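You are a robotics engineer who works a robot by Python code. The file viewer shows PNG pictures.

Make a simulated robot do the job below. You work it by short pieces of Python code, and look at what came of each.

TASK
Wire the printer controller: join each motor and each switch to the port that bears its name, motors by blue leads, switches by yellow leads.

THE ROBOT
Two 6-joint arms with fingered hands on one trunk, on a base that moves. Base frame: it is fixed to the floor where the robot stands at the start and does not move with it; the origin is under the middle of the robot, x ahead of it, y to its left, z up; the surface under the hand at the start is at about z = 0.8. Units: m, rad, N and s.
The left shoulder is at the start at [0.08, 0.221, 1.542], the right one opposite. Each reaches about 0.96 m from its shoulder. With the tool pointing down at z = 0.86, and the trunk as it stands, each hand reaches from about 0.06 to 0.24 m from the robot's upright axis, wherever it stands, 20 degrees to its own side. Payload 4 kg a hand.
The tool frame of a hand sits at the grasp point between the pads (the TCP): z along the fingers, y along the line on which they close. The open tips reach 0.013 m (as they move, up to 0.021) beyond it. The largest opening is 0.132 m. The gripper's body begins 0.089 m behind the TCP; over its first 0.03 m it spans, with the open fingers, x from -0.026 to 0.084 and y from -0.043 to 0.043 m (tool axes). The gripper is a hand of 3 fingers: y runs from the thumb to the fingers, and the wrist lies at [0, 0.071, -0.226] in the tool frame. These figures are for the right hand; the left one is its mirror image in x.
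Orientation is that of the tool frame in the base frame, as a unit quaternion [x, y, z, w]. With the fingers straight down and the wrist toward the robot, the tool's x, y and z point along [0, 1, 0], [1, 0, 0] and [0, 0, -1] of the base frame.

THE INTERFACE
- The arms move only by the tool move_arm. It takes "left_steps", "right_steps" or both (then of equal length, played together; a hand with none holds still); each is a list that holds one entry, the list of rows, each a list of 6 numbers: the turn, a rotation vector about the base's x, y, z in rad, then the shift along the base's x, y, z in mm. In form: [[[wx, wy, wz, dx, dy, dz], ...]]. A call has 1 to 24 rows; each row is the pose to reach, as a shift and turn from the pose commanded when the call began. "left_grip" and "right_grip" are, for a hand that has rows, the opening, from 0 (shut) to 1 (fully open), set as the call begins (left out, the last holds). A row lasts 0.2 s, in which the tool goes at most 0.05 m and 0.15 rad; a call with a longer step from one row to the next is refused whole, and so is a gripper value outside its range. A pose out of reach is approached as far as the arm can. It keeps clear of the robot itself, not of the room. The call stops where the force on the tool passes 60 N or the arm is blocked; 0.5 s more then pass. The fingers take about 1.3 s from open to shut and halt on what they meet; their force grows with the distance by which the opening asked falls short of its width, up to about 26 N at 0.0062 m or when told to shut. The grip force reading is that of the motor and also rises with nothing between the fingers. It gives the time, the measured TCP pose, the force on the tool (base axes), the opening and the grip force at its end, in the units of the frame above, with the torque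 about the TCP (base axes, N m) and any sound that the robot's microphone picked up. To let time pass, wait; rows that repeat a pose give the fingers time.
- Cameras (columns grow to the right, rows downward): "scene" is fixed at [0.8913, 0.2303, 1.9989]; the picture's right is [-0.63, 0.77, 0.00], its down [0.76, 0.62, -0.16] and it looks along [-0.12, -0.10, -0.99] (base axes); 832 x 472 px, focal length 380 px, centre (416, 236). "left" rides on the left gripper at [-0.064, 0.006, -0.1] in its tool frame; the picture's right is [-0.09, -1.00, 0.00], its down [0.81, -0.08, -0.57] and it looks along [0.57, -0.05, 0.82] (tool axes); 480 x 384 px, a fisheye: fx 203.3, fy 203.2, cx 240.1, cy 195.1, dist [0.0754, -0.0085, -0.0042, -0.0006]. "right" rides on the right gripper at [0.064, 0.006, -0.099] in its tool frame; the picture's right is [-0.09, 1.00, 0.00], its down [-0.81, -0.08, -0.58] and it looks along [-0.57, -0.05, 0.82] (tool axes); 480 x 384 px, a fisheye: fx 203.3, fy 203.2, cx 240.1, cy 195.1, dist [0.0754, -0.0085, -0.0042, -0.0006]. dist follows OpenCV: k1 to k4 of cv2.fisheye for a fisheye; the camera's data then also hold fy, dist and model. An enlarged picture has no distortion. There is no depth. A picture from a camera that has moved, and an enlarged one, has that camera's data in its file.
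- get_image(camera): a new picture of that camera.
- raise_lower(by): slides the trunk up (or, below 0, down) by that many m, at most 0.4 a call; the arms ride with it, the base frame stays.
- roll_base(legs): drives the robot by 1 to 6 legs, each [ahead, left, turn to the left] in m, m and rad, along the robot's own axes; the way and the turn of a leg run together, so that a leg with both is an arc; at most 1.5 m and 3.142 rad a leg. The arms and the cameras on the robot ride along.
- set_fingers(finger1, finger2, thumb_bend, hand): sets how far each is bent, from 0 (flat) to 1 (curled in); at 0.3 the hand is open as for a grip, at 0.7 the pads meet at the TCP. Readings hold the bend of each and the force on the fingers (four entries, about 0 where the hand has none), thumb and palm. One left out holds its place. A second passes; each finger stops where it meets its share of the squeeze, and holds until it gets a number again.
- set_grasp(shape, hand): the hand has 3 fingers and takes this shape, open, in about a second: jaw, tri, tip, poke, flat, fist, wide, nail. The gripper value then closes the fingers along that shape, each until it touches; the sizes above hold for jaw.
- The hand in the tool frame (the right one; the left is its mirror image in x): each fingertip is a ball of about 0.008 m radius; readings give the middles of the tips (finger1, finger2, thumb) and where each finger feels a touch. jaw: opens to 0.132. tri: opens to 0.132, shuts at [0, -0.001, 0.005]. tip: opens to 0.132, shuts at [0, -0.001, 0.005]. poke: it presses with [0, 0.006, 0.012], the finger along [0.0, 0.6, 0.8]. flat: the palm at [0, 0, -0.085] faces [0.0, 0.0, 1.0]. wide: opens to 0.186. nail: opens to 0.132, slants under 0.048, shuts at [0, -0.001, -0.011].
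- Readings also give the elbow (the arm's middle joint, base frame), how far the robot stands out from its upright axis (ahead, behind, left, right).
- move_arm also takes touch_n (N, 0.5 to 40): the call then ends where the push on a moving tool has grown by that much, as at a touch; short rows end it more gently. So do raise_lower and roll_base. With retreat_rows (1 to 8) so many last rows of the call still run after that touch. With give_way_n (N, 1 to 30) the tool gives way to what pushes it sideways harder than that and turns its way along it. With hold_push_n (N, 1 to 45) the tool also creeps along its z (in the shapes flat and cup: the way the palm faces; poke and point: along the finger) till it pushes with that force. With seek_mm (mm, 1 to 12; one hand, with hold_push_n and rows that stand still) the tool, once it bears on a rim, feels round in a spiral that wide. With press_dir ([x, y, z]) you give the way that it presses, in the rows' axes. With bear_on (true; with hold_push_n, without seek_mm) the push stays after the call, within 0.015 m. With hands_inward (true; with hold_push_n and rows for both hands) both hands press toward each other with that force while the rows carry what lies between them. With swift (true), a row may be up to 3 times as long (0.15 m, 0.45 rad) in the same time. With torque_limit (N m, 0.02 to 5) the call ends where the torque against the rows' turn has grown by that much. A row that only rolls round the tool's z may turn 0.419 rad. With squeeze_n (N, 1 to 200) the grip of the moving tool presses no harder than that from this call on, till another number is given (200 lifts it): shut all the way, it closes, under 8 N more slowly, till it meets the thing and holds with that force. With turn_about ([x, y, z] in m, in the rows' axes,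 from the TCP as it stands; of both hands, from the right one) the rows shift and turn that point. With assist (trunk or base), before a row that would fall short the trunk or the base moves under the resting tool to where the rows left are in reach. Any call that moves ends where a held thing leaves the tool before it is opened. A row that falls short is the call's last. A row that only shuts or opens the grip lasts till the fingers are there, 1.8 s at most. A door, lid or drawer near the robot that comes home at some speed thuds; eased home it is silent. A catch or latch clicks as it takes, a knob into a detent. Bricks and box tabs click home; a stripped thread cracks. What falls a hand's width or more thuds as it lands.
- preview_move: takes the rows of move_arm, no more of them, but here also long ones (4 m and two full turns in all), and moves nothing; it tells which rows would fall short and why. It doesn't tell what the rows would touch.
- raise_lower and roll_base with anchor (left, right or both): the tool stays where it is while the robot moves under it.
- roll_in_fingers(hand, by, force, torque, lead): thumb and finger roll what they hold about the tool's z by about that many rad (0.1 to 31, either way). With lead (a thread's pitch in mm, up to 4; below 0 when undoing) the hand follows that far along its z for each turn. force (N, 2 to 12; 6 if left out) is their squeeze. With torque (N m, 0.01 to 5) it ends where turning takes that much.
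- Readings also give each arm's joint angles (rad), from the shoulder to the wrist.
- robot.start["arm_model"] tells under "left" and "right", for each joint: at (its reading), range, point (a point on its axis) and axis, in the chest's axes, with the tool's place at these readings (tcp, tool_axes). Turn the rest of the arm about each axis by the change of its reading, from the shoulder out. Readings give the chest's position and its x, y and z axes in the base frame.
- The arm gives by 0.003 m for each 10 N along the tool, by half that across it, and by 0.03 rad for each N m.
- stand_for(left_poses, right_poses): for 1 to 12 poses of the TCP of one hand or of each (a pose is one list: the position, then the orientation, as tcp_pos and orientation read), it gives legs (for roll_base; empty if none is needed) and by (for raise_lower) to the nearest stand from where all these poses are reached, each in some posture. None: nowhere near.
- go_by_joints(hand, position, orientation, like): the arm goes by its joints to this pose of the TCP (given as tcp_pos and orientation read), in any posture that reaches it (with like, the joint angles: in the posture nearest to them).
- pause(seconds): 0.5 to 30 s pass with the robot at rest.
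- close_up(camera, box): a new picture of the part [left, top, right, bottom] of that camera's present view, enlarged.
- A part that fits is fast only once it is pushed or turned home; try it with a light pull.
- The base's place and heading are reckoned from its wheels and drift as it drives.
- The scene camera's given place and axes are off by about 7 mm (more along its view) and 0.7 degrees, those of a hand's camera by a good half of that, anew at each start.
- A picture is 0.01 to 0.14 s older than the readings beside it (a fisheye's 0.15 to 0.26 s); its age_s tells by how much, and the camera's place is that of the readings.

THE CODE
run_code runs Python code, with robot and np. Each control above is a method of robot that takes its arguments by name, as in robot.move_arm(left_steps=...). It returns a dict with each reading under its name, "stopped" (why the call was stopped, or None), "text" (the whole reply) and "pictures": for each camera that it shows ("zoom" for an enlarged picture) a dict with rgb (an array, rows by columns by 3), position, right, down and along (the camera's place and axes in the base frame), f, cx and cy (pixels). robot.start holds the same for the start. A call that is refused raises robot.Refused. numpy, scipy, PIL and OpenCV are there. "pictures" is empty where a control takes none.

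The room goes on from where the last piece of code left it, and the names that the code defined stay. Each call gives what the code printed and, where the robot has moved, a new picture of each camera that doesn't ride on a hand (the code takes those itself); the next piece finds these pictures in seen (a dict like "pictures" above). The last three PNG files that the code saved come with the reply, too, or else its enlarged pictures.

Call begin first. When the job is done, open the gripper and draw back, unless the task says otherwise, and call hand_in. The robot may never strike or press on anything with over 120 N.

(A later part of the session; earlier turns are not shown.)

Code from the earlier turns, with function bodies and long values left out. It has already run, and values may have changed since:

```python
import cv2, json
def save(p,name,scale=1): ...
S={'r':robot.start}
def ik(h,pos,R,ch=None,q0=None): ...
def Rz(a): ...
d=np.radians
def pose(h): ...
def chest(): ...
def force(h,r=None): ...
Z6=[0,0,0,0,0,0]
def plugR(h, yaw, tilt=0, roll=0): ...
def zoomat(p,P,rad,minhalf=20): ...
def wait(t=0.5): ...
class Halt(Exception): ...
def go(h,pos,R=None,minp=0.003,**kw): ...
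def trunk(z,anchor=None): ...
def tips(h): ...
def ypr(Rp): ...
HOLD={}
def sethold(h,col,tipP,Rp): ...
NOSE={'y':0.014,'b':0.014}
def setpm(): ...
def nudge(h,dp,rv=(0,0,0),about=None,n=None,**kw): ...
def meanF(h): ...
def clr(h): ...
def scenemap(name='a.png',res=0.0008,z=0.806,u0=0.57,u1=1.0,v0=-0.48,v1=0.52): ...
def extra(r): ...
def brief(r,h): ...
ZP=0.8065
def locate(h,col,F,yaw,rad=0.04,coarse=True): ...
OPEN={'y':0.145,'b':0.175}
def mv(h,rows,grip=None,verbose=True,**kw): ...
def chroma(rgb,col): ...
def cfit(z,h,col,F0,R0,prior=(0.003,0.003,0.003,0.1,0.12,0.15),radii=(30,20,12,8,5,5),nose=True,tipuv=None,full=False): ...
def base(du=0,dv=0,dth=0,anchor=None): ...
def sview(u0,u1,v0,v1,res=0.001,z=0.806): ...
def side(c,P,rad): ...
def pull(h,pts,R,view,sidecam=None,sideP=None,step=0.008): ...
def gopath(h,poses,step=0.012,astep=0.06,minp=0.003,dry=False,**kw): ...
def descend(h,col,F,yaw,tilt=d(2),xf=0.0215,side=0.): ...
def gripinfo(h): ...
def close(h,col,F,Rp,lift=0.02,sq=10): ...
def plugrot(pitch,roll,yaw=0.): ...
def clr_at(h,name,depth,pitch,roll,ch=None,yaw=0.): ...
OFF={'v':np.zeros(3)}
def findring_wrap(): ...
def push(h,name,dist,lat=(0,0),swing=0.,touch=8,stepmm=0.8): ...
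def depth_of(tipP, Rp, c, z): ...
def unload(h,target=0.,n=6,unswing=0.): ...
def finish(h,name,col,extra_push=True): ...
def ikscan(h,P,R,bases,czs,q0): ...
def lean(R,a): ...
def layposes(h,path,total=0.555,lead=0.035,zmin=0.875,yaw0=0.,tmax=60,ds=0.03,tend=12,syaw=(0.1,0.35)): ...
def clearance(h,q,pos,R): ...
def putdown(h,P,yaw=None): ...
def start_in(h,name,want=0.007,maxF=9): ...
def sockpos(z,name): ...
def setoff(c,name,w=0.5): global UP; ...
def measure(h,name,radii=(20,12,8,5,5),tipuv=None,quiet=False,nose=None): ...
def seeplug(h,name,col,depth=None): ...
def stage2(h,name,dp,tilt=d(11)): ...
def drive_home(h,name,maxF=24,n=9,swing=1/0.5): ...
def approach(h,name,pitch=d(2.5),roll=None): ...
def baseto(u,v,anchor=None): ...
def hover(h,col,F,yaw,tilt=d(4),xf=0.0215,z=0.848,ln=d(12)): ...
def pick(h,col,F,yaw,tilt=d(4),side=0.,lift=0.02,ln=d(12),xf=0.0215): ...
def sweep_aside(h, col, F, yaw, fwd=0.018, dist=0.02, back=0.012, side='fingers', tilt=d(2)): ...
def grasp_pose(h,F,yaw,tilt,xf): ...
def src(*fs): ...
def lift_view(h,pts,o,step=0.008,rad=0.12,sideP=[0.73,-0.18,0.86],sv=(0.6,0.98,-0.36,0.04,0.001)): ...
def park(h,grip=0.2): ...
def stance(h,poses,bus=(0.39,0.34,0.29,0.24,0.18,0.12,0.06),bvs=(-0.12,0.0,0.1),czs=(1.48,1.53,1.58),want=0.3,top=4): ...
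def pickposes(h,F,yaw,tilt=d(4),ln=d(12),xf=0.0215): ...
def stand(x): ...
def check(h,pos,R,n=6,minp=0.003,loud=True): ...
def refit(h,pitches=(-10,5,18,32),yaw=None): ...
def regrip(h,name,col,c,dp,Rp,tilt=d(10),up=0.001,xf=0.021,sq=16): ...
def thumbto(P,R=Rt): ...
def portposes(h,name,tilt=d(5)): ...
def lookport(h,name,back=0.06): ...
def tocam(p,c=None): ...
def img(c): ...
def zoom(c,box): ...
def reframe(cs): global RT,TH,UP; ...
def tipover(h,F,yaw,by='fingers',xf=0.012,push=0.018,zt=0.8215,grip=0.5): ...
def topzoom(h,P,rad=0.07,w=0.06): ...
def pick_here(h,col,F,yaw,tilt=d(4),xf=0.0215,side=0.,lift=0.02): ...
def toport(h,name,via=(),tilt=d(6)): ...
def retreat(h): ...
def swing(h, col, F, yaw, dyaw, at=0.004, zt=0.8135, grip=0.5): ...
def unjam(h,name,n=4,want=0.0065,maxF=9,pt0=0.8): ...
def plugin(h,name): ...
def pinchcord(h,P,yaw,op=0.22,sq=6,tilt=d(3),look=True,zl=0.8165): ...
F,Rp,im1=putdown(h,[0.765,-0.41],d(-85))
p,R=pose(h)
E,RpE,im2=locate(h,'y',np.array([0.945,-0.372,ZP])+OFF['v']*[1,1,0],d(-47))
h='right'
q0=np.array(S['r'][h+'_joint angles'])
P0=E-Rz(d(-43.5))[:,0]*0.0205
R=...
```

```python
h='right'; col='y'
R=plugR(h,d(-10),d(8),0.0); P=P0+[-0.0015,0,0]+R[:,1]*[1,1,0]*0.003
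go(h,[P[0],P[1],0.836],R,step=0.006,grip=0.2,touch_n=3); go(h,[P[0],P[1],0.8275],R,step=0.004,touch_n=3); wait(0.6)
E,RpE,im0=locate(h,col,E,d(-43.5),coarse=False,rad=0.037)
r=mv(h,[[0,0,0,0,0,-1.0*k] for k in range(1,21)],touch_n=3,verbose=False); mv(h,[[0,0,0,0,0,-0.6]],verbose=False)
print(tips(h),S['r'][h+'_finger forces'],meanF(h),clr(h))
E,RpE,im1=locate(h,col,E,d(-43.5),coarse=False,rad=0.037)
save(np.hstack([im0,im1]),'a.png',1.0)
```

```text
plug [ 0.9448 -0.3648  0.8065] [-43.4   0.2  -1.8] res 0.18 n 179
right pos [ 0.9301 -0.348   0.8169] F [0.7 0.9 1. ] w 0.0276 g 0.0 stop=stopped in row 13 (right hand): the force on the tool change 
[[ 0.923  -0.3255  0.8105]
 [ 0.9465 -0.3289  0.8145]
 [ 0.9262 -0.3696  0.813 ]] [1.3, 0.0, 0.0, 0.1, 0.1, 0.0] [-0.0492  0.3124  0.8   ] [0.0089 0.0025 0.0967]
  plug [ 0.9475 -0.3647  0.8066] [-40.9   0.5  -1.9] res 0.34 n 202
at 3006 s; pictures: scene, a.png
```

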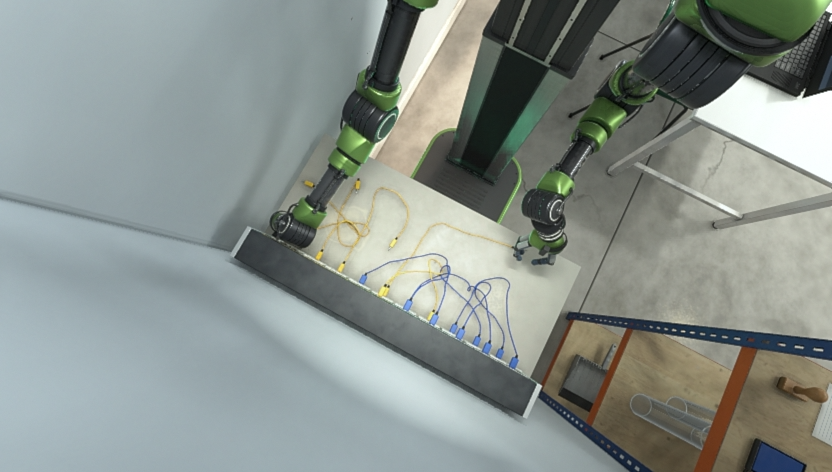

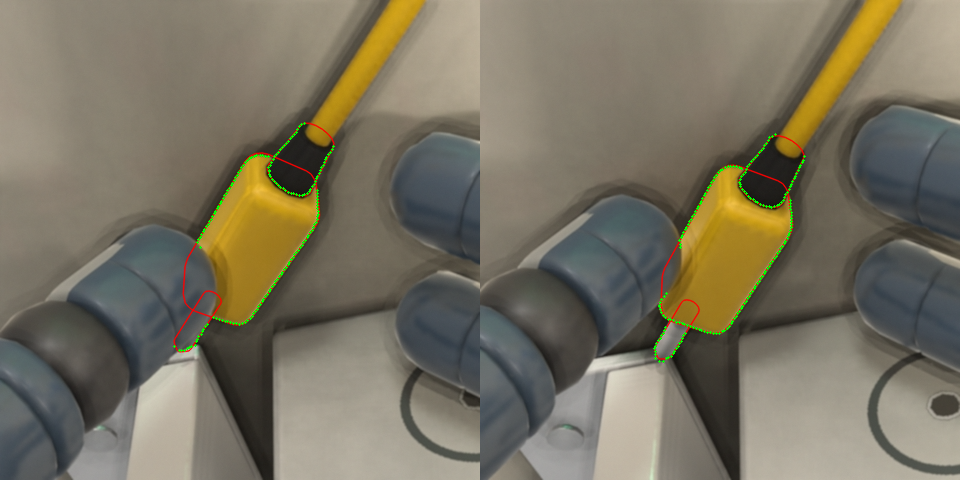

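```python
h='right'
nudge(h,[0.001,-0.011,0.0004],Rz(d(-10))[:,0]*0.04,n=5,touch_n=4); wait(0.6)
E,RpE,im0=locate(h,col,E,d(-36),coarse=True,rad=0.037); print(tips(h),clr(h))
mv(h,[Z6],grip=0,squeeze_n=8,verbose=False); wait(0.6)
z=zoomat(img(h),pose(h)[0]+[0,0,-0.008],0.037); print(S['r'][h+'_width'],S['r'][h+'_finger forces'],force(h))
save(np.hstack([im0,z['rgb']]),'a.png',1.0)
```

```text
plug [ 0.9463 -0.3672  0.8065] [-39.3   0.2  -2. ] res 0.37 n 210
[[ 0.9252 -0.3365  0.81  ]
 [ 0.9487 -0.3401  0.8141]
 [ 0.9285 -0.3806  0.811 ]] [0.0073 0.002  0.0844]
0.0107 [3.2, 3.8, 0.1, 0.1, 6.4, 0.0] [0.1316 0.1808 0.4   ]
at 3010 s; pictures: scene, a.png
```

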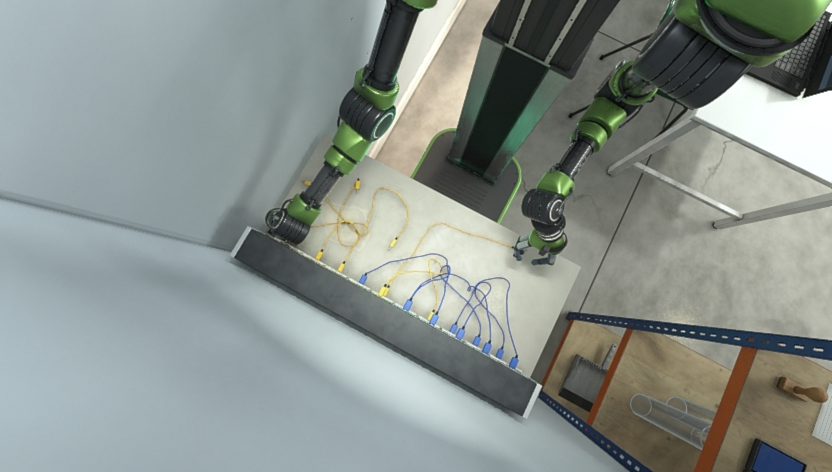

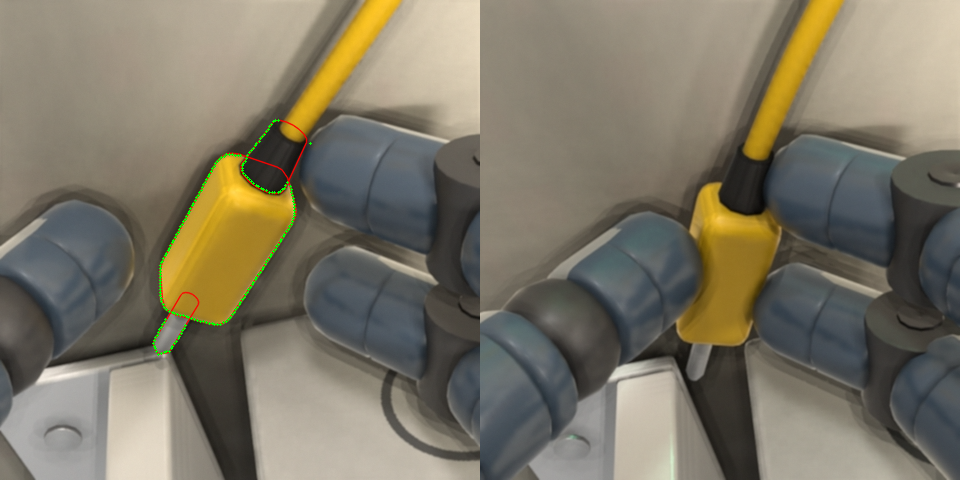

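```python
h='right'
p,R=pose(h); sethold(h,'y',p+Rz(d(-18))[:,0]*(0.019+NOSE['y'])+[0,0,-0.0105],Rz(d(-18)))
go(h,p+[-0.015,0.002,0.002],R,step=0.004,touch_n=3); go(h,p+[-0.05,0.012,0.02],R,step=0.007,touch_n=3)
mv(h,[Z6],grip=0,squeeze_n=10,verbose=False); wait(0.6)
tipP,Rp,c,im,z=measure(h,None,radii=(30,20,12,8,5,5)); gripinfo(h); print(ypr(plugR(h,0,0)@HOLD[h]['R']).round(1))
save(im,'a.png',1.0)
```

```text
front-tcp [18.9 -5.1 -9.5] ypr [-25.7   2.7  -3.8] res 0.45 n 142
  w 0.0111 ff [3.8 4.6 8.2] tips in plug frame [[-33.8, 5.8, 4.9], [-10.0, 10.3, 9.0], [-15.1, -14.6, 5.7]]
[-15.7  -4.3  -8. ]
at 3015 s; pictures: scene, a.png
```

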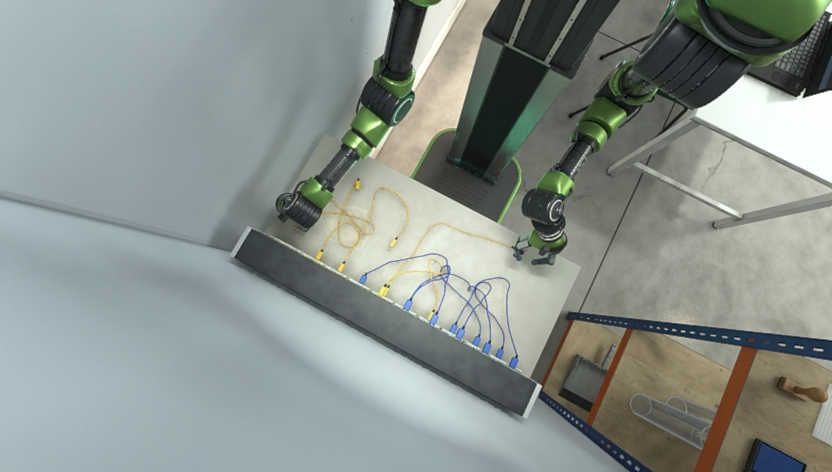

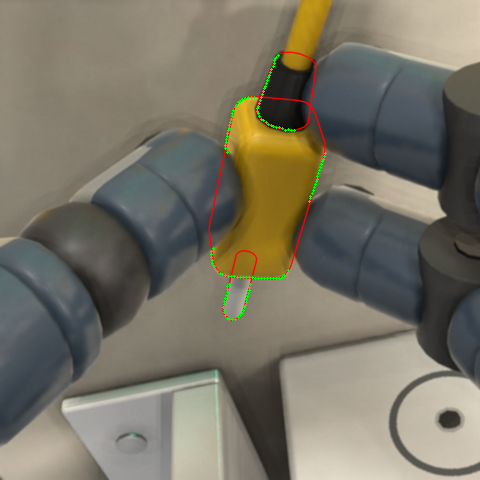

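```python
h='right'
F,Rp,im1=putdown(h,[0.897,-0.348],d(-27))
im=pick_here(h,'y',F,np.radians(ypr(Rp)[0])); print(ypr(plugR(h,0,0)@HOLD[h]['R']).round(1))
```

```text
right pos [ 0.8785 -0.3419  0.8151] F [-0.4  0.7  0.3] w 0.0111 g 9.7 stop=stopped in row 16 (right hand): the force on the tool change 
  plug [ 0.8962 -0.355   0.8067] [-40.8   0.9  -3.5] res 0.28 n 173
  plug [ 0.8973 -0.3549  0.8066] [-40.7   0.5  -1.9] res 0.33 n 205
  plug [ 0.8972 -0.3557  0.8065] [-40.7   0.2  -2.1] res 0.39 n 219
right pos [ 0.88   -0.3426  0.8155] F [-0.2  0.7  0.9] w 0.0187 g 0.2 stop=stopped in row 15 (right hand): the force on the tool change 
  tip heights [0.8087 0.8123 0.8112] ff [0.1, 0.0, 0.1, 0.0, 3.6, 0.0] F [-0.4 -1.   3.9]
  plug [ 0.8967 -0.3556  0.8066] [-40.7   0.2  -2.1] res 0.36 n 216
  plug front in tool [-20.8  -2.4  10.3] tips y [ 0.0182  0.0186 -0.019 ]
front-tcp [ 19.8 -15.1  -8.1] ypr [-39.7   1.6  -4.3] res 0.44 n 156
  w 0.0065 ff [ 4.3  5.6 10.7] tips in plug frame [[-38.2, 8.5, 4.2], [-13.9, 12.2, 5.8], [-23.0, -13.4, 3.0]]
[-7.1 -2.2 -6.7]
at 3034 s; pictures: scene, a.png
```

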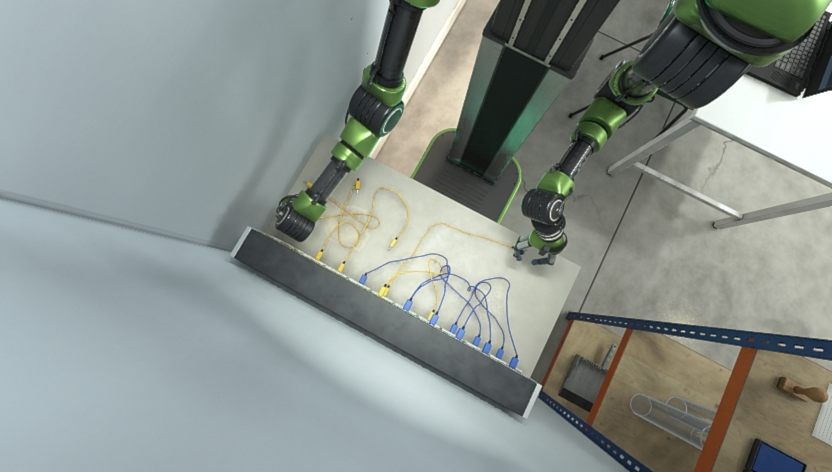

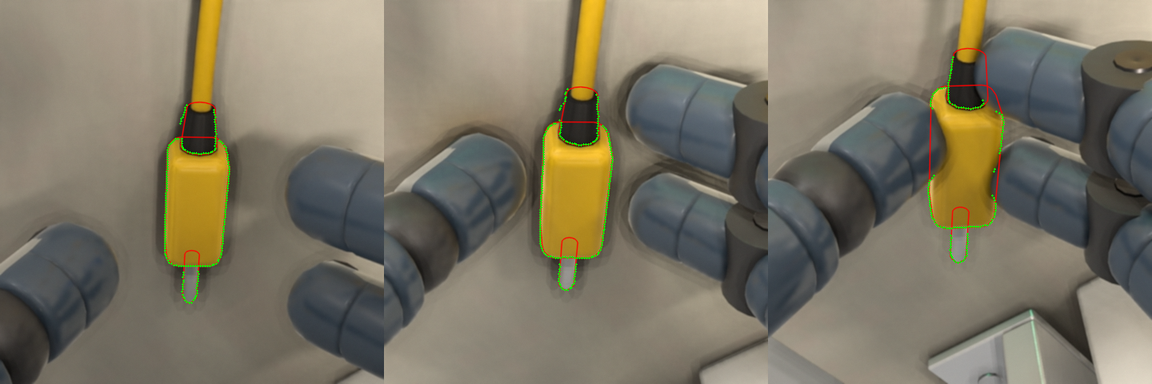

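```python
plugin('right','dEMPTY')
```

```text
front-tcp [23.   0.1 -8.5] ypr [-0.1  1.6 -2.7] res 0.48 n 168 | ring r 11.89 n 120 off [-3.1  2.8 -0.8] | tip-sock [-16.8   3.   -1.9]
front-tcp [23.4  1.7 -9. ] ypr [-0.   0.4 -2.7] res 0.32 n 163 | ring r 11.89 n 113 off [-3.   4.2 -0.7] | tip-sock [-3.5 -0.5  0. ]
  F [-1.4  0.2 -0.3] clear 9.5
  depth 3.0 ypr [-0.8  2.5 -1.6] tip-sock [ 2.1 -0.2  1.1]
  F [-4.6 -0.  -0.6] clear 8.4
  depth 4.3 ypr [ 0.   1.8 -1.4] tip-sock [ 2.8 -0.2  1.5]
  F [-3.   0.   0.8] clear 6.8
  depth 6.7 ypr [-0.2  2.2 -3. ] tip-sock [ 5.4 -0.4  1.6]
  F [-6.1 -1.2  2. ] clear 6.7
  depth 7.4 ypr [-0.8  3.5 -3.2] tip-sock [ 6.3 -0.3  1.4]
  in socket: depth 7.6 of 14.1 ypr [-0.7  2.8 -3.1] res 0.41 ring n 94
  in socket: depth 7.5 of 14.1 ypr [-1.   2.4 -3.6] res 0.35 ring n 92
  regrip error [ 0.   0.1 -2.8]
  F after closing [-1.8  0.9 -0.4]
  w 0.0098 ff [ 7.2  8.2 13.5] tips in plug frame [[-35.1, 10.0, -1.9], [-11.4, 12.7, 2.0], [-19.5, -12.8, -1.5]]
  F [-4.5  0.8 -0.4] clear 10.4
  depth 7.5 ypr [ 0.5  2.5 -4.7] snap False
  F [-8.8  2.   0. ] clear 8.4
  depth 8.4 ypr [ 0.2  3.1 -4.1] snap False
  F [-10.5   0.5  -0.6] clear 8.4
  depth 9.1 ypr [-0.3  3.2 -5.3] snap False
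['heard: snap']
  F [-8.8  2.6 -1.2] clear 3.2
  depth 13.2 ypr [ 0.   2.4 -5.4] snap True
  F [-10.5   1.5  -1.7] clear 3.1
  depth 13.6 ypr [-0.9  1.6 -5.7] snap False
  pull test [2.7 1.4 0.2]
  in socket: depth 13.9 of 14.1 ypr [-1.1  1.1 -5. ] res 0.29 ring n 81
at 3079 s; pictures: scene, a.png
```

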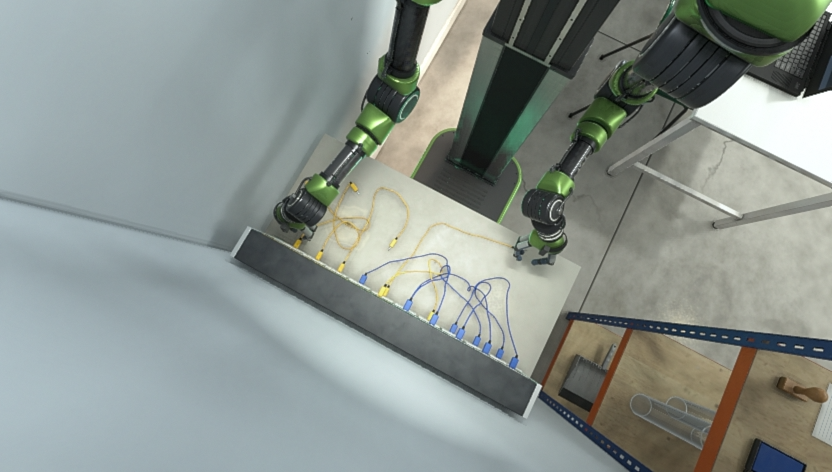

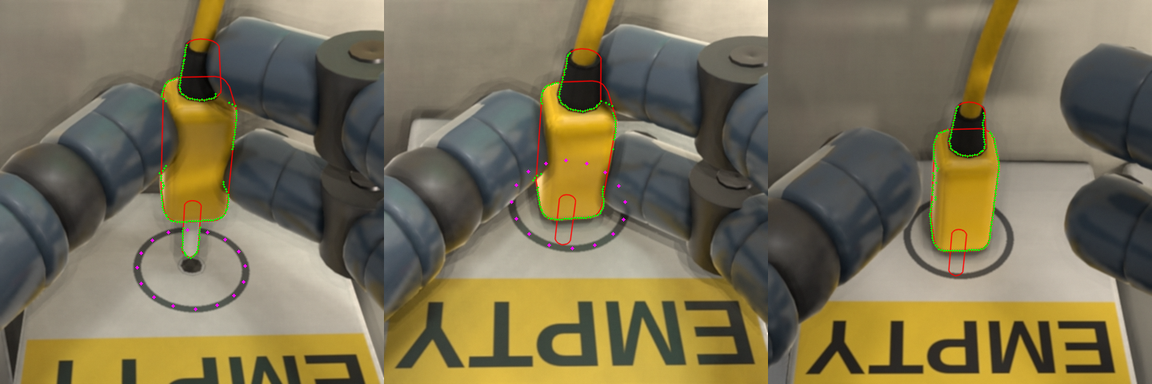

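```python
h='right'
p,R=pose(h); go(h,[0.86,p[1],0.93],R,step=0.02)
go(h,[0.70,-0.40,0.96],plugR(h,0,d(25)),step=0.03)
A=sview(0.57,1.0,-0.48,0.05,0.0005); save(A,'a.png')
```

```text
at 3083 s; pictures: scene, a.png
```

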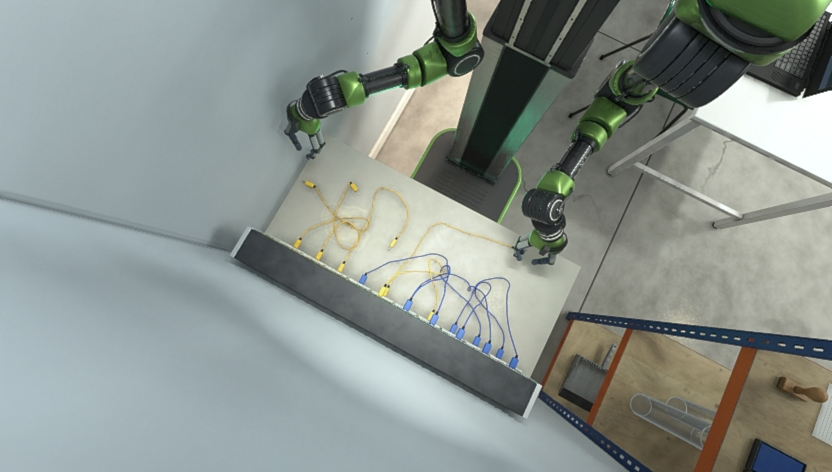

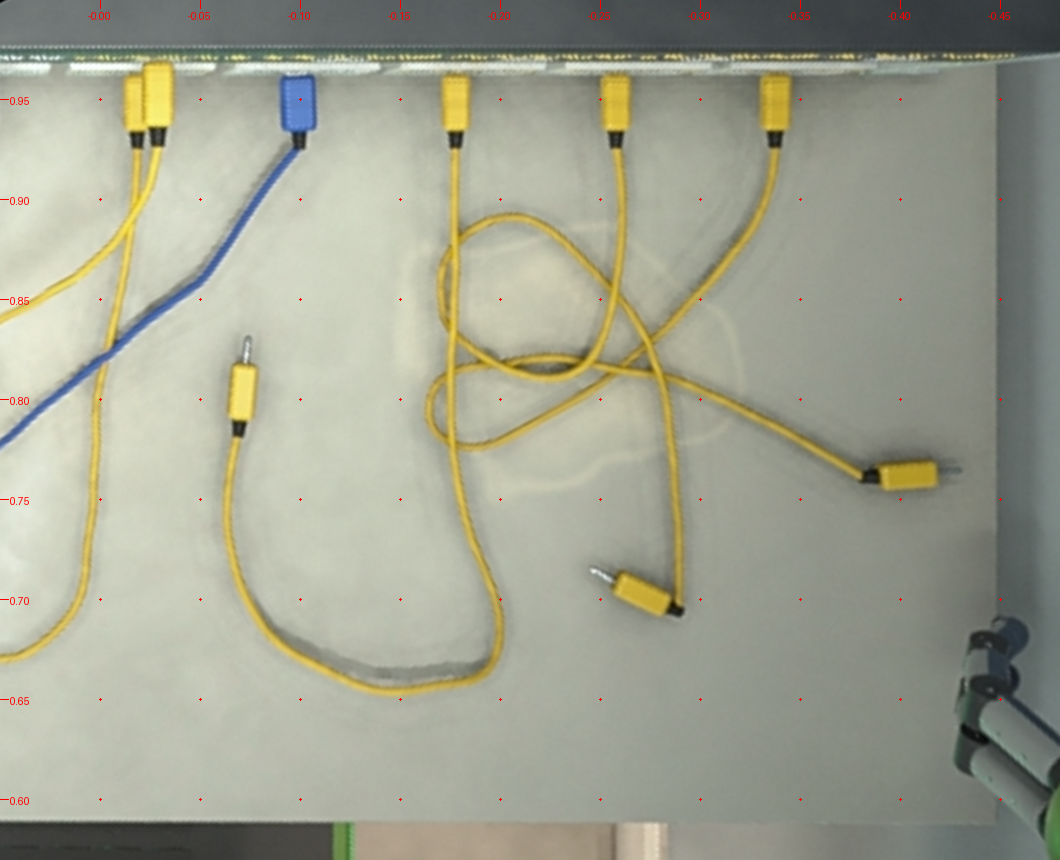

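```python
h='right'
PD=pickposes(h,[0.710,-0.258],d(65),xf=0.017)
x=stance(h,PD,bus=(0.34,0.29,0.24,0.18),bvs=(-0.11,-0.04,0.04,0.11),czs=(1.50,1.58),top=8,want=0.25)
x=stance(h,portposes(h,'pLIMIT'),bus=(0.34,0.29,0.24,0.18),bvs=(-0.11,-0.04,0.04,0.11),czs=(1.58,),top=8,want=0.25)
x=stance(h,portposes(h,'pEMPTY'),bus=(0.34,0.29,0.24,0.18),bvs=(-0.11,-0.04,0.04,0.11),czs=(1.58,),top=8,want=0.25)
x=stance(h,portposes(h,'pSTOP'),bus=(0.34,0.29,0.24,0.18),bvs=(-0.11,-0.04,0.04,0.11),czs=(1.58,),top=8,want=0.25)
```

```text
0.29 @ 0.34 -0.04 1.58 | 0.29 @ 0.29 -0.04 1.58 | 0.59 @ 0.34 -0.11 1.50 | 0.54 @ 0.29 -0.11 1.50 | 0.29 @ 0.24 -0.04 1.58 | 0.50 @ 0.24 -0.11 1.50 | 0.71 @ 0.34 -0.11 1.58 | 0.66 @ 0.29 -0.11 1.58
0.33 @ 0.34 0.04 1.58 | 0.40 @ 0.29 0.04 1.58 | 0.41 @ 0.34 0.11 1.58 | 0.27 @ 0.34 -0.04 1.58 | 0.46 @ 0.29 0.11 1.58 | 0.36 @ 0.29 -0.04 1.58 | 0.52 @ 0.24 0.11 1.58
0.34 @ 0.34 0.04 1.50 | 0.52 @ 0.34 0.04 1.58 | 0.56 @ 0.29 0.04 1.58 | 0.61 @ 0.34 0.11 1.58 | 0.41 @ 0.34 -0.04 1.58 | 0.65 @ 0.29 0.11 1.58 | 0.47 @ 0.29 -0.04 1.58 | 0.59 @ 0.24 0.04 1.58
0.44 @ 0.34 0.04 1.50 | 0.62 @ 0.34 0.04 1.58 | 0.66 @ 0.29 0.04 1.58 | 0.72 @ 0.34 0.11 1.58 | 0.51 @ 0.34 -0.04 1.58 | 0.76 @ 0.29 0.11 1.58 | 0.56 @ 0.29 -0.04 1.58 | 0.52 @ 0.24 0.04 1.58
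at 3083 s; pictures: none, as the robot has not moved
```

```python
h='right'; col='y'
go(h,[0.76,-0.22,0.90],plugR(h,0,d(20)),step=0.03)
stand((0.30,-0.055,1.58)); print(chest()[0],pose(h)[0],pose('left')[0])
F,yaw,im0=hover(h,col,[0.710,-0.258],d(65),xf=0.017)
save(np.hstack([im0,cv2.resize(np.rot90(img(h)['rgb'],2),(600,480))]),'a.png',1.0); print(clr(h))
```

```text
["right hand out of reach, approached as far as the arm can: row 3 (row 3: the arm would meet the robot's body; short by 0.02 m and 0.017 rad)"]
  goto err 0.1346 0.061
base [ 0.307  -0.0335  1.5787] stopped in leg 1: the robot was blocked (the scanner: something stands in an arm's way); the commanded pose is now the measured one ['stops so far: 1', "stopped in leg 1: the robot was blocked (the scanner: something stands in an arm's way); the commanded pose is now the measured one"]
[ 0.307  -0.0335  1.5787] [ 0.6871 -0.414   1.0161] [0.6416 0.232  1.0011]
['stops so far: 1']
['stops so far: 1']
  plug [ 0.7084 -0.2513  0.8066] [63.8  0.2 -0.7] res 0.34 n 213
[0.2013 0.0364 0.1409]
at 3095 s; pictures: scene, a.png
```

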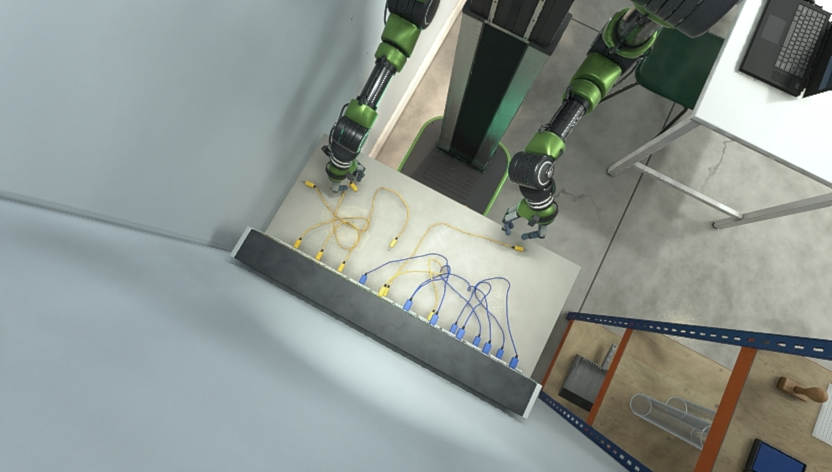

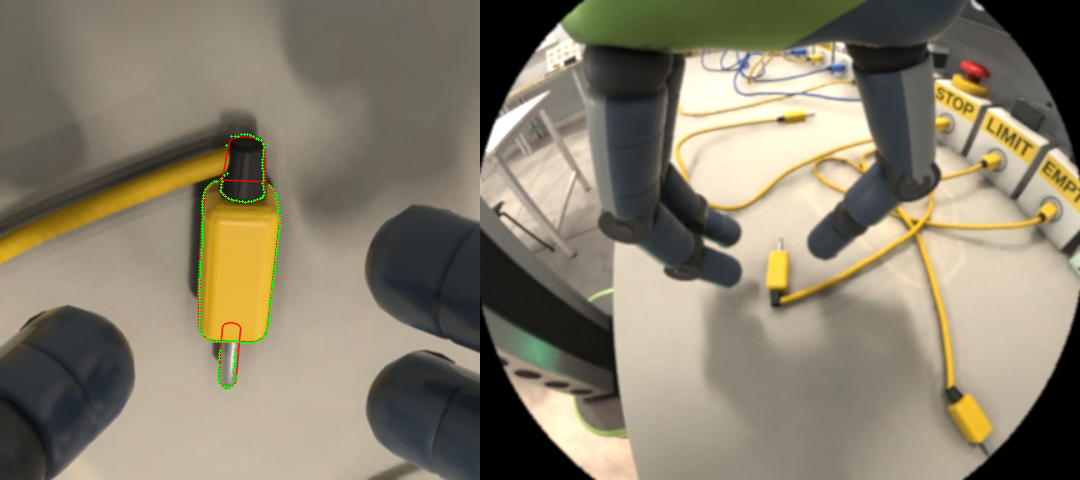

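```python
_go0=go
def go(h,pos,R=None,minp=0.003,**kw):
    r=_go0(h,pos,R,minp=minp,**kw)
    if not r['stopped'] and np.linalg.norm(pose(h)[0]-np.array(pos,float))>0.012: raise Halt('fell short')
    return r
F,Rp,im1=descend(h,col,F,yaw,tilt=d(4),xf=0.018)
save(im1,'a.png',1.0)
```

```text
['stops so far: 1']
['stops so far: 1']
  plug [ 0.7082 -0.2508  0.8065] [63.9 -0.1 -1.2] res 0.35 n 227
right pos [ 0.7031 -0.2699  0.8157] F [-1.4 -0.3  2.2] w 0.0189 g 0.0 stop=stopped in row 17 (right hand): the force on the tool change ['stops so far: 1']
['stops so far: 1']
  tip heights [0.8094 0.8116 0.8105] ff [0.0, 0.0, 0.1, 0.1, 3.5, 0.0] F [-0.5 -0.2  2.9]
  plug [ 0.7098 -0.2495  0.8064] [64.3 -0.3 -0.9] res 0.23 n 212
  plug front in tool [-20.4  -0.7   9.8] tips y [ 0.0179  0.017  -0.0177]
at 3103 s; pictures: scene, a.png
```

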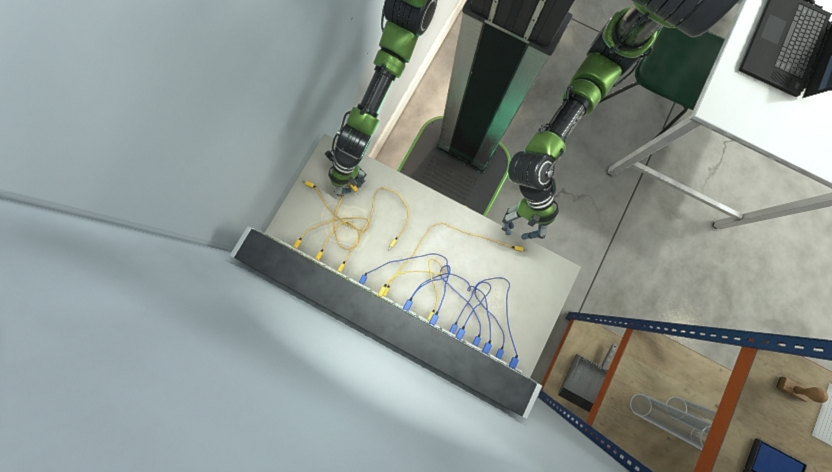

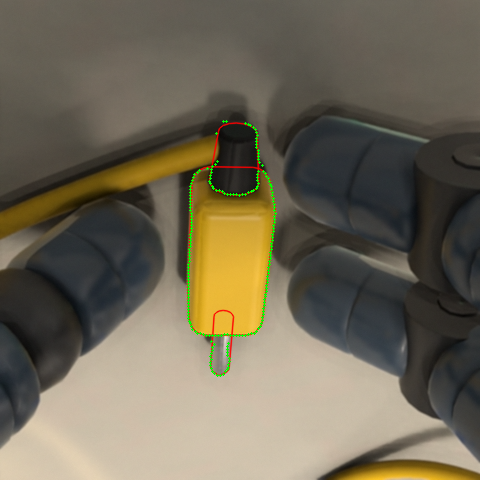

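```python
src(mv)
tipP,Rp,c,im2,z=close(h,col,F,Rp)
im=toport(h,'pLIMIT',via=[([0.735,-0.265,0.90],lean(plugR(h,d(55),d(6),0.03),d(8))),([0.80,-0.22,0.97],lean(plugR(h,d(25),d(6),0.03),d(12)))])
save(np.hstack([im2,im,cv2.resize(np.rot90(img(h)['rgb'],2),(600,480))]),'a.png',0.9)
```

```text
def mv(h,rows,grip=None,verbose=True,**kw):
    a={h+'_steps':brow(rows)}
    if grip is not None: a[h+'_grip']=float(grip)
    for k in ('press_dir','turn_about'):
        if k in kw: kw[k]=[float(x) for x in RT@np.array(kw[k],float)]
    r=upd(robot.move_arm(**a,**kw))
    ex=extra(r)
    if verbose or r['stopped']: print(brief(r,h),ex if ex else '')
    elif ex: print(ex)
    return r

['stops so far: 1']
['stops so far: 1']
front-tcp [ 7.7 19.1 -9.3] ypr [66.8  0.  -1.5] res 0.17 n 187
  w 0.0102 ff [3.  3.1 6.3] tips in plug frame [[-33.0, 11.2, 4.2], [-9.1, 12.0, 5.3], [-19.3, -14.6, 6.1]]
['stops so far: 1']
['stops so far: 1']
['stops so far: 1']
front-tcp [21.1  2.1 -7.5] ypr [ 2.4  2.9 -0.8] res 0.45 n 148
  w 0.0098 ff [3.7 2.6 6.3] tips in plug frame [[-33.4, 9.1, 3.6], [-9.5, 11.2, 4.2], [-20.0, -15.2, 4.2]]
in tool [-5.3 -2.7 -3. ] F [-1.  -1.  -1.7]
at 3122 s; pictures: scene, a.png
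```

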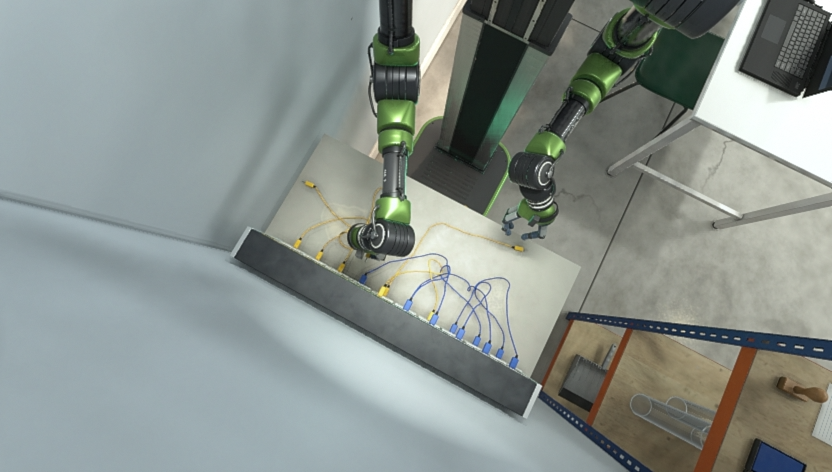

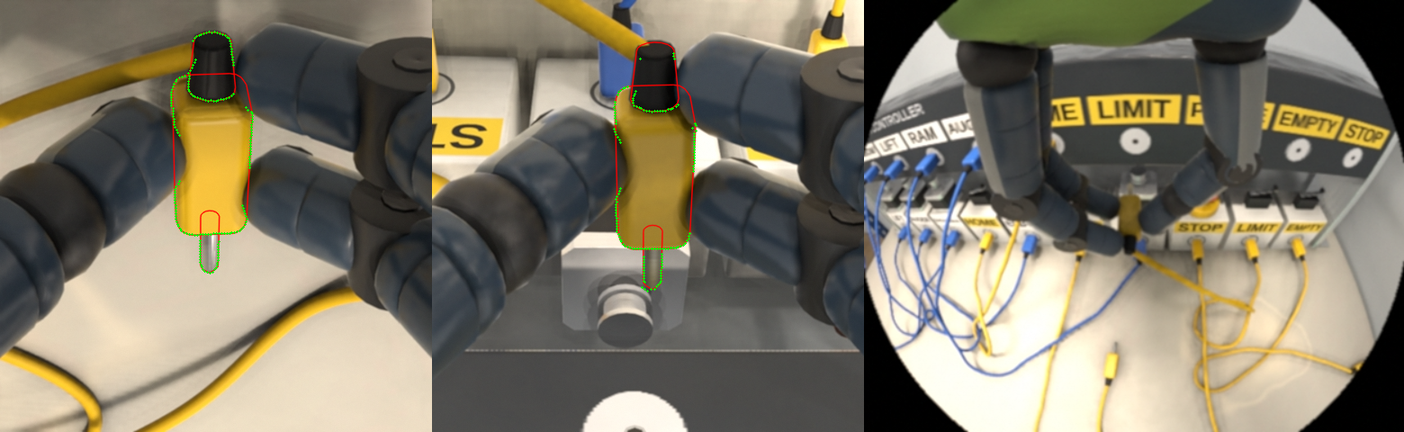

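```python
_extra0=extra
def extra(r): return [x for x in _extra0(r) if x!='stops so far: 1']
plugin('right','pLIMIT')
```

```text
front-tcp [ 20.4   0.5 -11. ] ypr [-0.5 -0.9 -0.8] res 0.53 n 158 | ring r 12.98 n 120 off [-2.4  4.2 -2.1] | tip-sock [-16.3   1.5  -1.4]
front-tcp [20.7  0.1 -9. ] ypr [-1.8  3.1 -2.6] res 0.59 n 165 | ring r 13.05 n 104 off [-1.9  3.2 -1.4] | tip-sock [-3.  -0.5  1.3]
  F [-2.4  0.6  0.6] clear 14.2
  depth 3.0 ypr [-2.6  7.1 -3.8] tip-sock [ 1.9 -0.5  1.3]
  F [-4.5  0.6  1.3] clear 13.3
  depth 4.4 ypr [-3.1  6.3 -4.1] tip-sock [ 3.8 -0.6  1. ]
  F [-4.3  1.6  0.6] clear 10.2
  depth 7.2 ypr [-2.3  5.1 -3.4] tip-sock [ 6.4 -0.7  1.3]
  in socket: depth 7.0 of 14.1 ypr [-0.1  3.8 -2.1] res 0.39 ring n 98
  in socket: depth 7.0 of 14.1 ypr [-0.3  4.  -1.8] res 0.45 ring n 97
  regrip error [-1.4  2.  -2.5]
  F after closing [-0.7 -0.2 -0.1]
  w 0.0079 ff [ 6.2  5.9 12.2] tips in plug frame [[-33.9, 6.3, 3.2], [-9.5, 9.2, 2.9], [-17.2, -16.4, 1.4]]
  F [-4.4  0.4  0.3] clear 10.4
  depth 7.3 ypr [-1.3  4.6 -3.7] snap False
  F [-8.   0.3  0.4] clear 8.6
  depth 7.9 ypr [-1.1  4.2 -5. ] snap False
  F [-8.6  2.1 -0.1] clear 7.2
  depth 8.2 ypr [-0.2  4.3 -3.5] snap False
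  F [-12.1   2.    0.2] clear 7.8
  depth 8.8 ypr [-0.1  4.5 -3.6] snap False
  F [-10.3   1.9  -0.7] clear 3.6
  depth 11.8 ypr [-0.2  2.4 -3.3] snap True
  F [-12.3   1.6  -1.5] clear 3.7
  depth 13.9 ypr [-0.3  1.9 -3.4] snap False
  pull test [ 2.9  0.8 -1.5]
  in socket: depth 13.8 of 14.1 ypr [-0.3  1.5 -2.4] res 0.33 ring n 100
at 3162 s; pictures: scene, a.png
```

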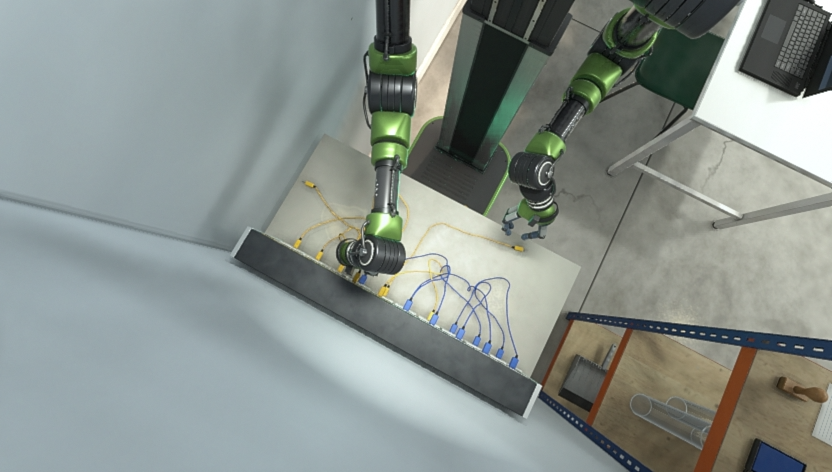

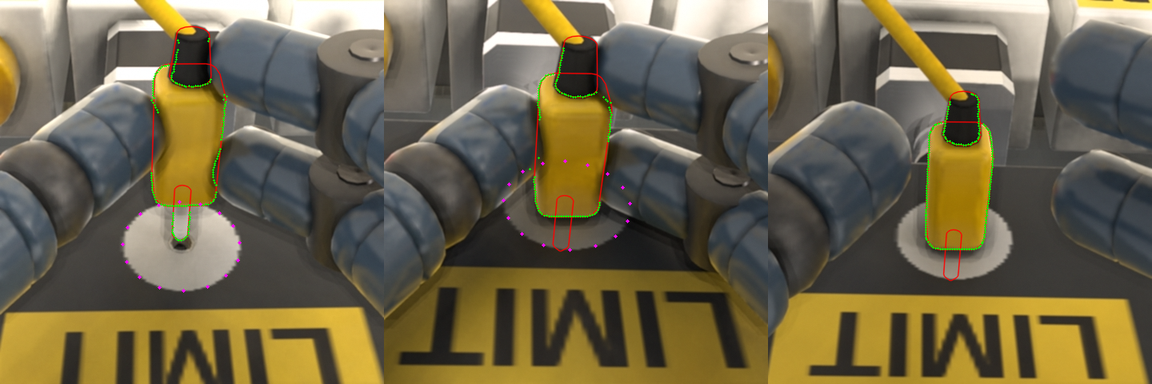

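```python
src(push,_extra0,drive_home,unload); print(S['r']['text'][-900:])
h='right'
p,R=pose(h); go(h,[0.84,p[1],1.02],lean(R,d(12)),step=0.02)
go(h,[0.72,-0.36,1.0],plugR(h,0,d(25)),step=0.03)
A=sview(0.57,1.0,-0.48,0.05,0.0006); save(A,'a.png')
```

```text
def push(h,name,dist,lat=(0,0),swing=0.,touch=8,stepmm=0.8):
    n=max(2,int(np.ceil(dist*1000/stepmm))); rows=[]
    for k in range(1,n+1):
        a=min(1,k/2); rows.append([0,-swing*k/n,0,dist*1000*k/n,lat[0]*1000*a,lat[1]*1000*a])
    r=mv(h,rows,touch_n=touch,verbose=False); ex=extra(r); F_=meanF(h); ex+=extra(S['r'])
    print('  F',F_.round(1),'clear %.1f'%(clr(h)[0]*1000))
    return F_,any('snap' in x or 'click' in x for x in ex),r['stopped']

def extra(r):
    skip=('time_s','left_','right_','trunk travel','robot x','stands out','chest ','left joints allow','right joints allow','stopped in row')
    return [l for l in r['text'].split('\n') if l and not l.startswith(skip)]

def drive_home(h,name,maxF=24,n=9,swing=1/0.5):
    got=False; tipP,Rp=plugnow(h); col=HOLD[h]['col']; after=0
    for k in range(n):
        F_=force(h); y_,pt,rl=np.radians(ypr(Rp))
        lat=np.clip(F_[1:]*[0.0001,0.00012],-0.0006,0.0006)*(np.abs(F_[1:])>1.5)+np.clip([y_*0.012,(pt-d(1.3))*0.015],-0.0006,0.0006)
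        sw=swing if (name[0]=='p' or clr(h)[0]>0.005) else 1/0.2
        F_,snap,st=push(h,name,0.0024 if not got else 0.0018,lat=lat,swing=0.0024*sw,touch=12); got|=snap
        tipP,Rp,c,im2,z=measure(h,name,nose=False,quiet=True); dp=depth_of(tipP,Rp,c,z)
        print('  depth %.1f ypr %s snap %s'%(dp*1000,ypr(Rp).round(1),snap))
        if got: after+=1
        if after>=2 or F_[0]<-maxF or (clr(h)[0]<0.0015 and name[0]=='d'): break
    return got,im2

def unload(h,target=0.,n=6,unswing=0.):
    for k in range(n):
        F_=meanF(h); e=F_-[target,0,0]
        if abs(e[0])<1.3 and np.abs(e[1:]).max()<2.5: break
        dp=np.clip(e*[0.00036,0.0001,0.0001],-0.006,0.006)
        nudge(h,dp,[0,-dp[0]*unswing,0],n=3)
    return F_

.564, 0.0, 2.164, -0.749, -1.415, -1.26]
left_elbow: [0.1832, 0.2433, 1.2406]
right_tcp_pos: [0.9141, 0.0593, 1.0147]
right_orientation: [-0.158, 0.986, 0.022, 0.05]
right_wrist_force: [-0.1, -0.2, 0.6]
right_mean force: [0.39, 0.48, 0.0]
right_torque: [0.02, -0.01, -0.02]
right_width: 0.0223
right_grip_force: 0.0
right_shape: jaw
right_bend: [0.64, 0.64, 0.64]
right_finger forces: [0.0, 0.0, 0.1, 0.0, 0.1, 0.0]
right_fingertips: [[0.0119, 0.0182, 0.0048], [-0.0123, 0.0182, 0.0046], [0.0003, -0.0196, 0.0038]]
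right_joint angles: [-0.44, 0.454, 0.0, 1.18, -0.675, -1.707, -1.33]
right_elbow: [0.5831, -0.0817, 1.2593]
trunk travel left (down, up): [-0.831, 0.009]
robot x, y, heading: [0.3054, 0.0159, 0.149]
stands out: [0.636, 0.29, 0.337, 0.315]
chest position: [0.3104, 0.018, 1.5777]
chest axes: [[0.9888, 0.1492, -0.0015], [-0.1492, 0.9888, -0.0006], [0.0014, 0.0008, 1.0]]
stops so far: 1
at 3167 s; pictures: scene, a.png
```

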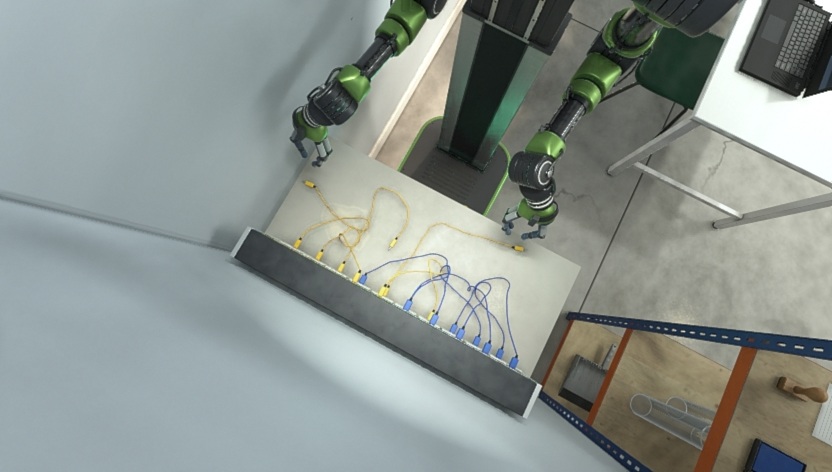

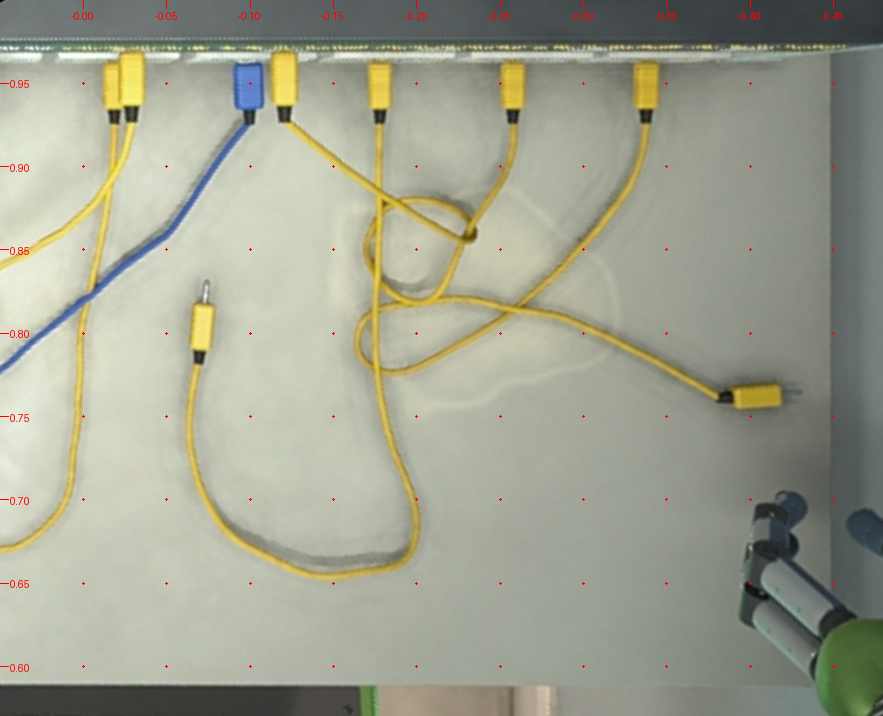

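```python
h='right'; col='y'
PF=pickposes(h,[0.763,-0.418],d(-87),xf=0.019)
x=stance(h,PF,bus=(0.33,0.30,0.27),bvs=(-0.03,0.0,0.03),czs=(1.55,1.58),top=5,want=0.22); print(x,chest()[0])
```

```text
0.23 @ 0.30 -0.03 1.58 | 0.26 @ 0.30 0.00 1.58 | 0.22 @ 0.33 0.00 1.58 | 0.26 @ 0.33 0.03 1.58 | 0.24 @ 0.27 0.03 1.55
(0.3, -0.03, 1.58) [ 0.3065 -0.0347  1.5786]
at 3167 s; pictures: none, as the robot has not moved
```

```python
h='right'; col='y'
baseto(0.305,0.005); print(chest()[0],pose(h)[0])
go(h,[0.77,-0.35,0.91],lean(plugR(h,d(-65),d(4)),d(16)),step=0.03,astep=0.12)
pick(h,col,[0.763,-0.416],d(-86),xf=0.019); print(ypr(plugR(h,0,0)@HOLD[h]['R']).round(1))
```

```text
base [0.3067 0.0056 1.5786]  
[0.3067 0.0056 1.5786] [ 0.7187 -0.3189  0.9984]
  plug [ 0.7634 -0.4089  0.8066] [-86.3   0.4  -1.8] res 0.21 n 217
  plug [ 0.763  -0.4091  0.8065] [-86.3   0.1  -2. ] res 0.27 n 205
right pos [ 0.7626 -0.3905  0.8152] F [-0.1 -1.   0.4] w 0.0193 g 0.1 stop=stopped in row 17 (right hand): the force on the tool change 
  tip heights [0.8099 0.8109 0.8102] ff [0.1, 0.1, 0.0, 0.1, 2.3, 0.0] F [0.9 0.9 3.3]
  plug [ 0.7629 -0.4098  0.8066] [-86.3   0.2  -1.6] res 0.38 n 199
  plug front in tool [-18.5  -3.3   9.4] tips y [ 0.0176  0.0173 -0.0184]
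front-tcp [  2.3 -19.7  -7.4] ypr [-85.1   0.5  -1.4] res 0.47 n 141
  w 0.0091 ff [3.3 3.2 6.5] tips in plug frame [[-32.6, 10.2, 2.2], [-8.3, 11.6, 3.9], [-17.8, -13.3, 2.7]]
[-6.8 -3.2 -3.4]
at 3186 s; pictures: scene, a.png
```

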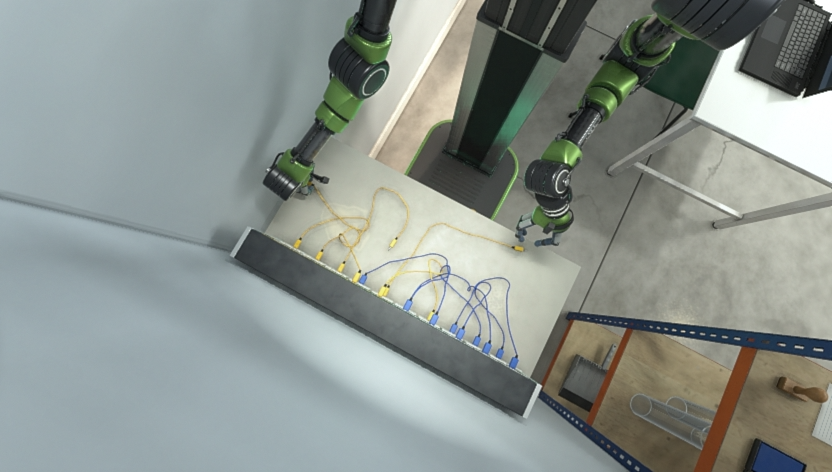

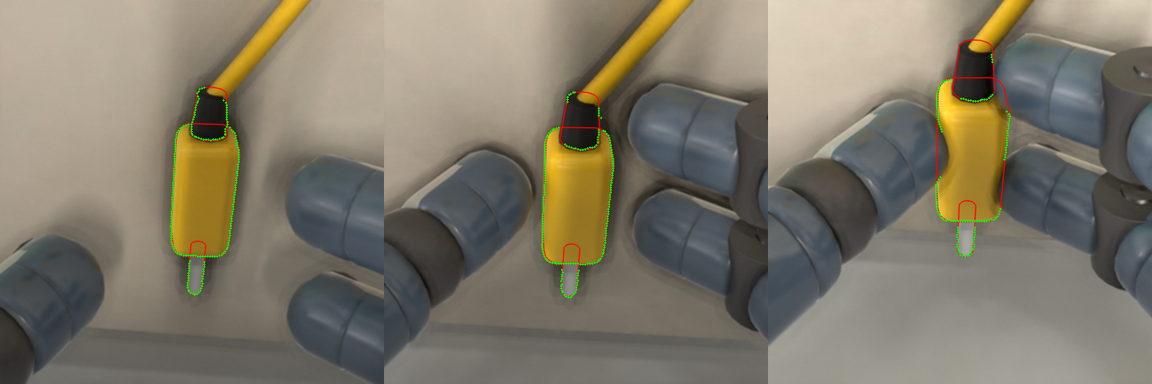

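```python
im=toport(h,'pEMPTY',via=[([0.775,-0.385,0.90],lean(plugR(h,d(-70),d(4)),d(16))),([0.81,-0.35,0.97],lean(plugR(h,d(-30),d(4)),d(18))),([0.85,-0.29,0.99],plugR(h,d(0),d(12),0.03))])
save(np.hstack([im,cv2.resize(np.rot90(img(h)['rgb'],2),(600,480))]),'a.png',0.9)
```

```text
front-tcp [20.   2.6 -7.4] ypr [0.3 2.6 1.2] res 0.48 n 140
  w 0.0091 ff [3.1 3.  6.2] tips in plug frame [[-32.6, 8.4, 2.6], [-8.4, 10.2, 4.4], [-17.5, -14.9, 3.8]]
in tool [-7.6 -3.3 -1.9] F [0.5 0.1 0.7]
at 3199 s; pictures: scene, a.png
```

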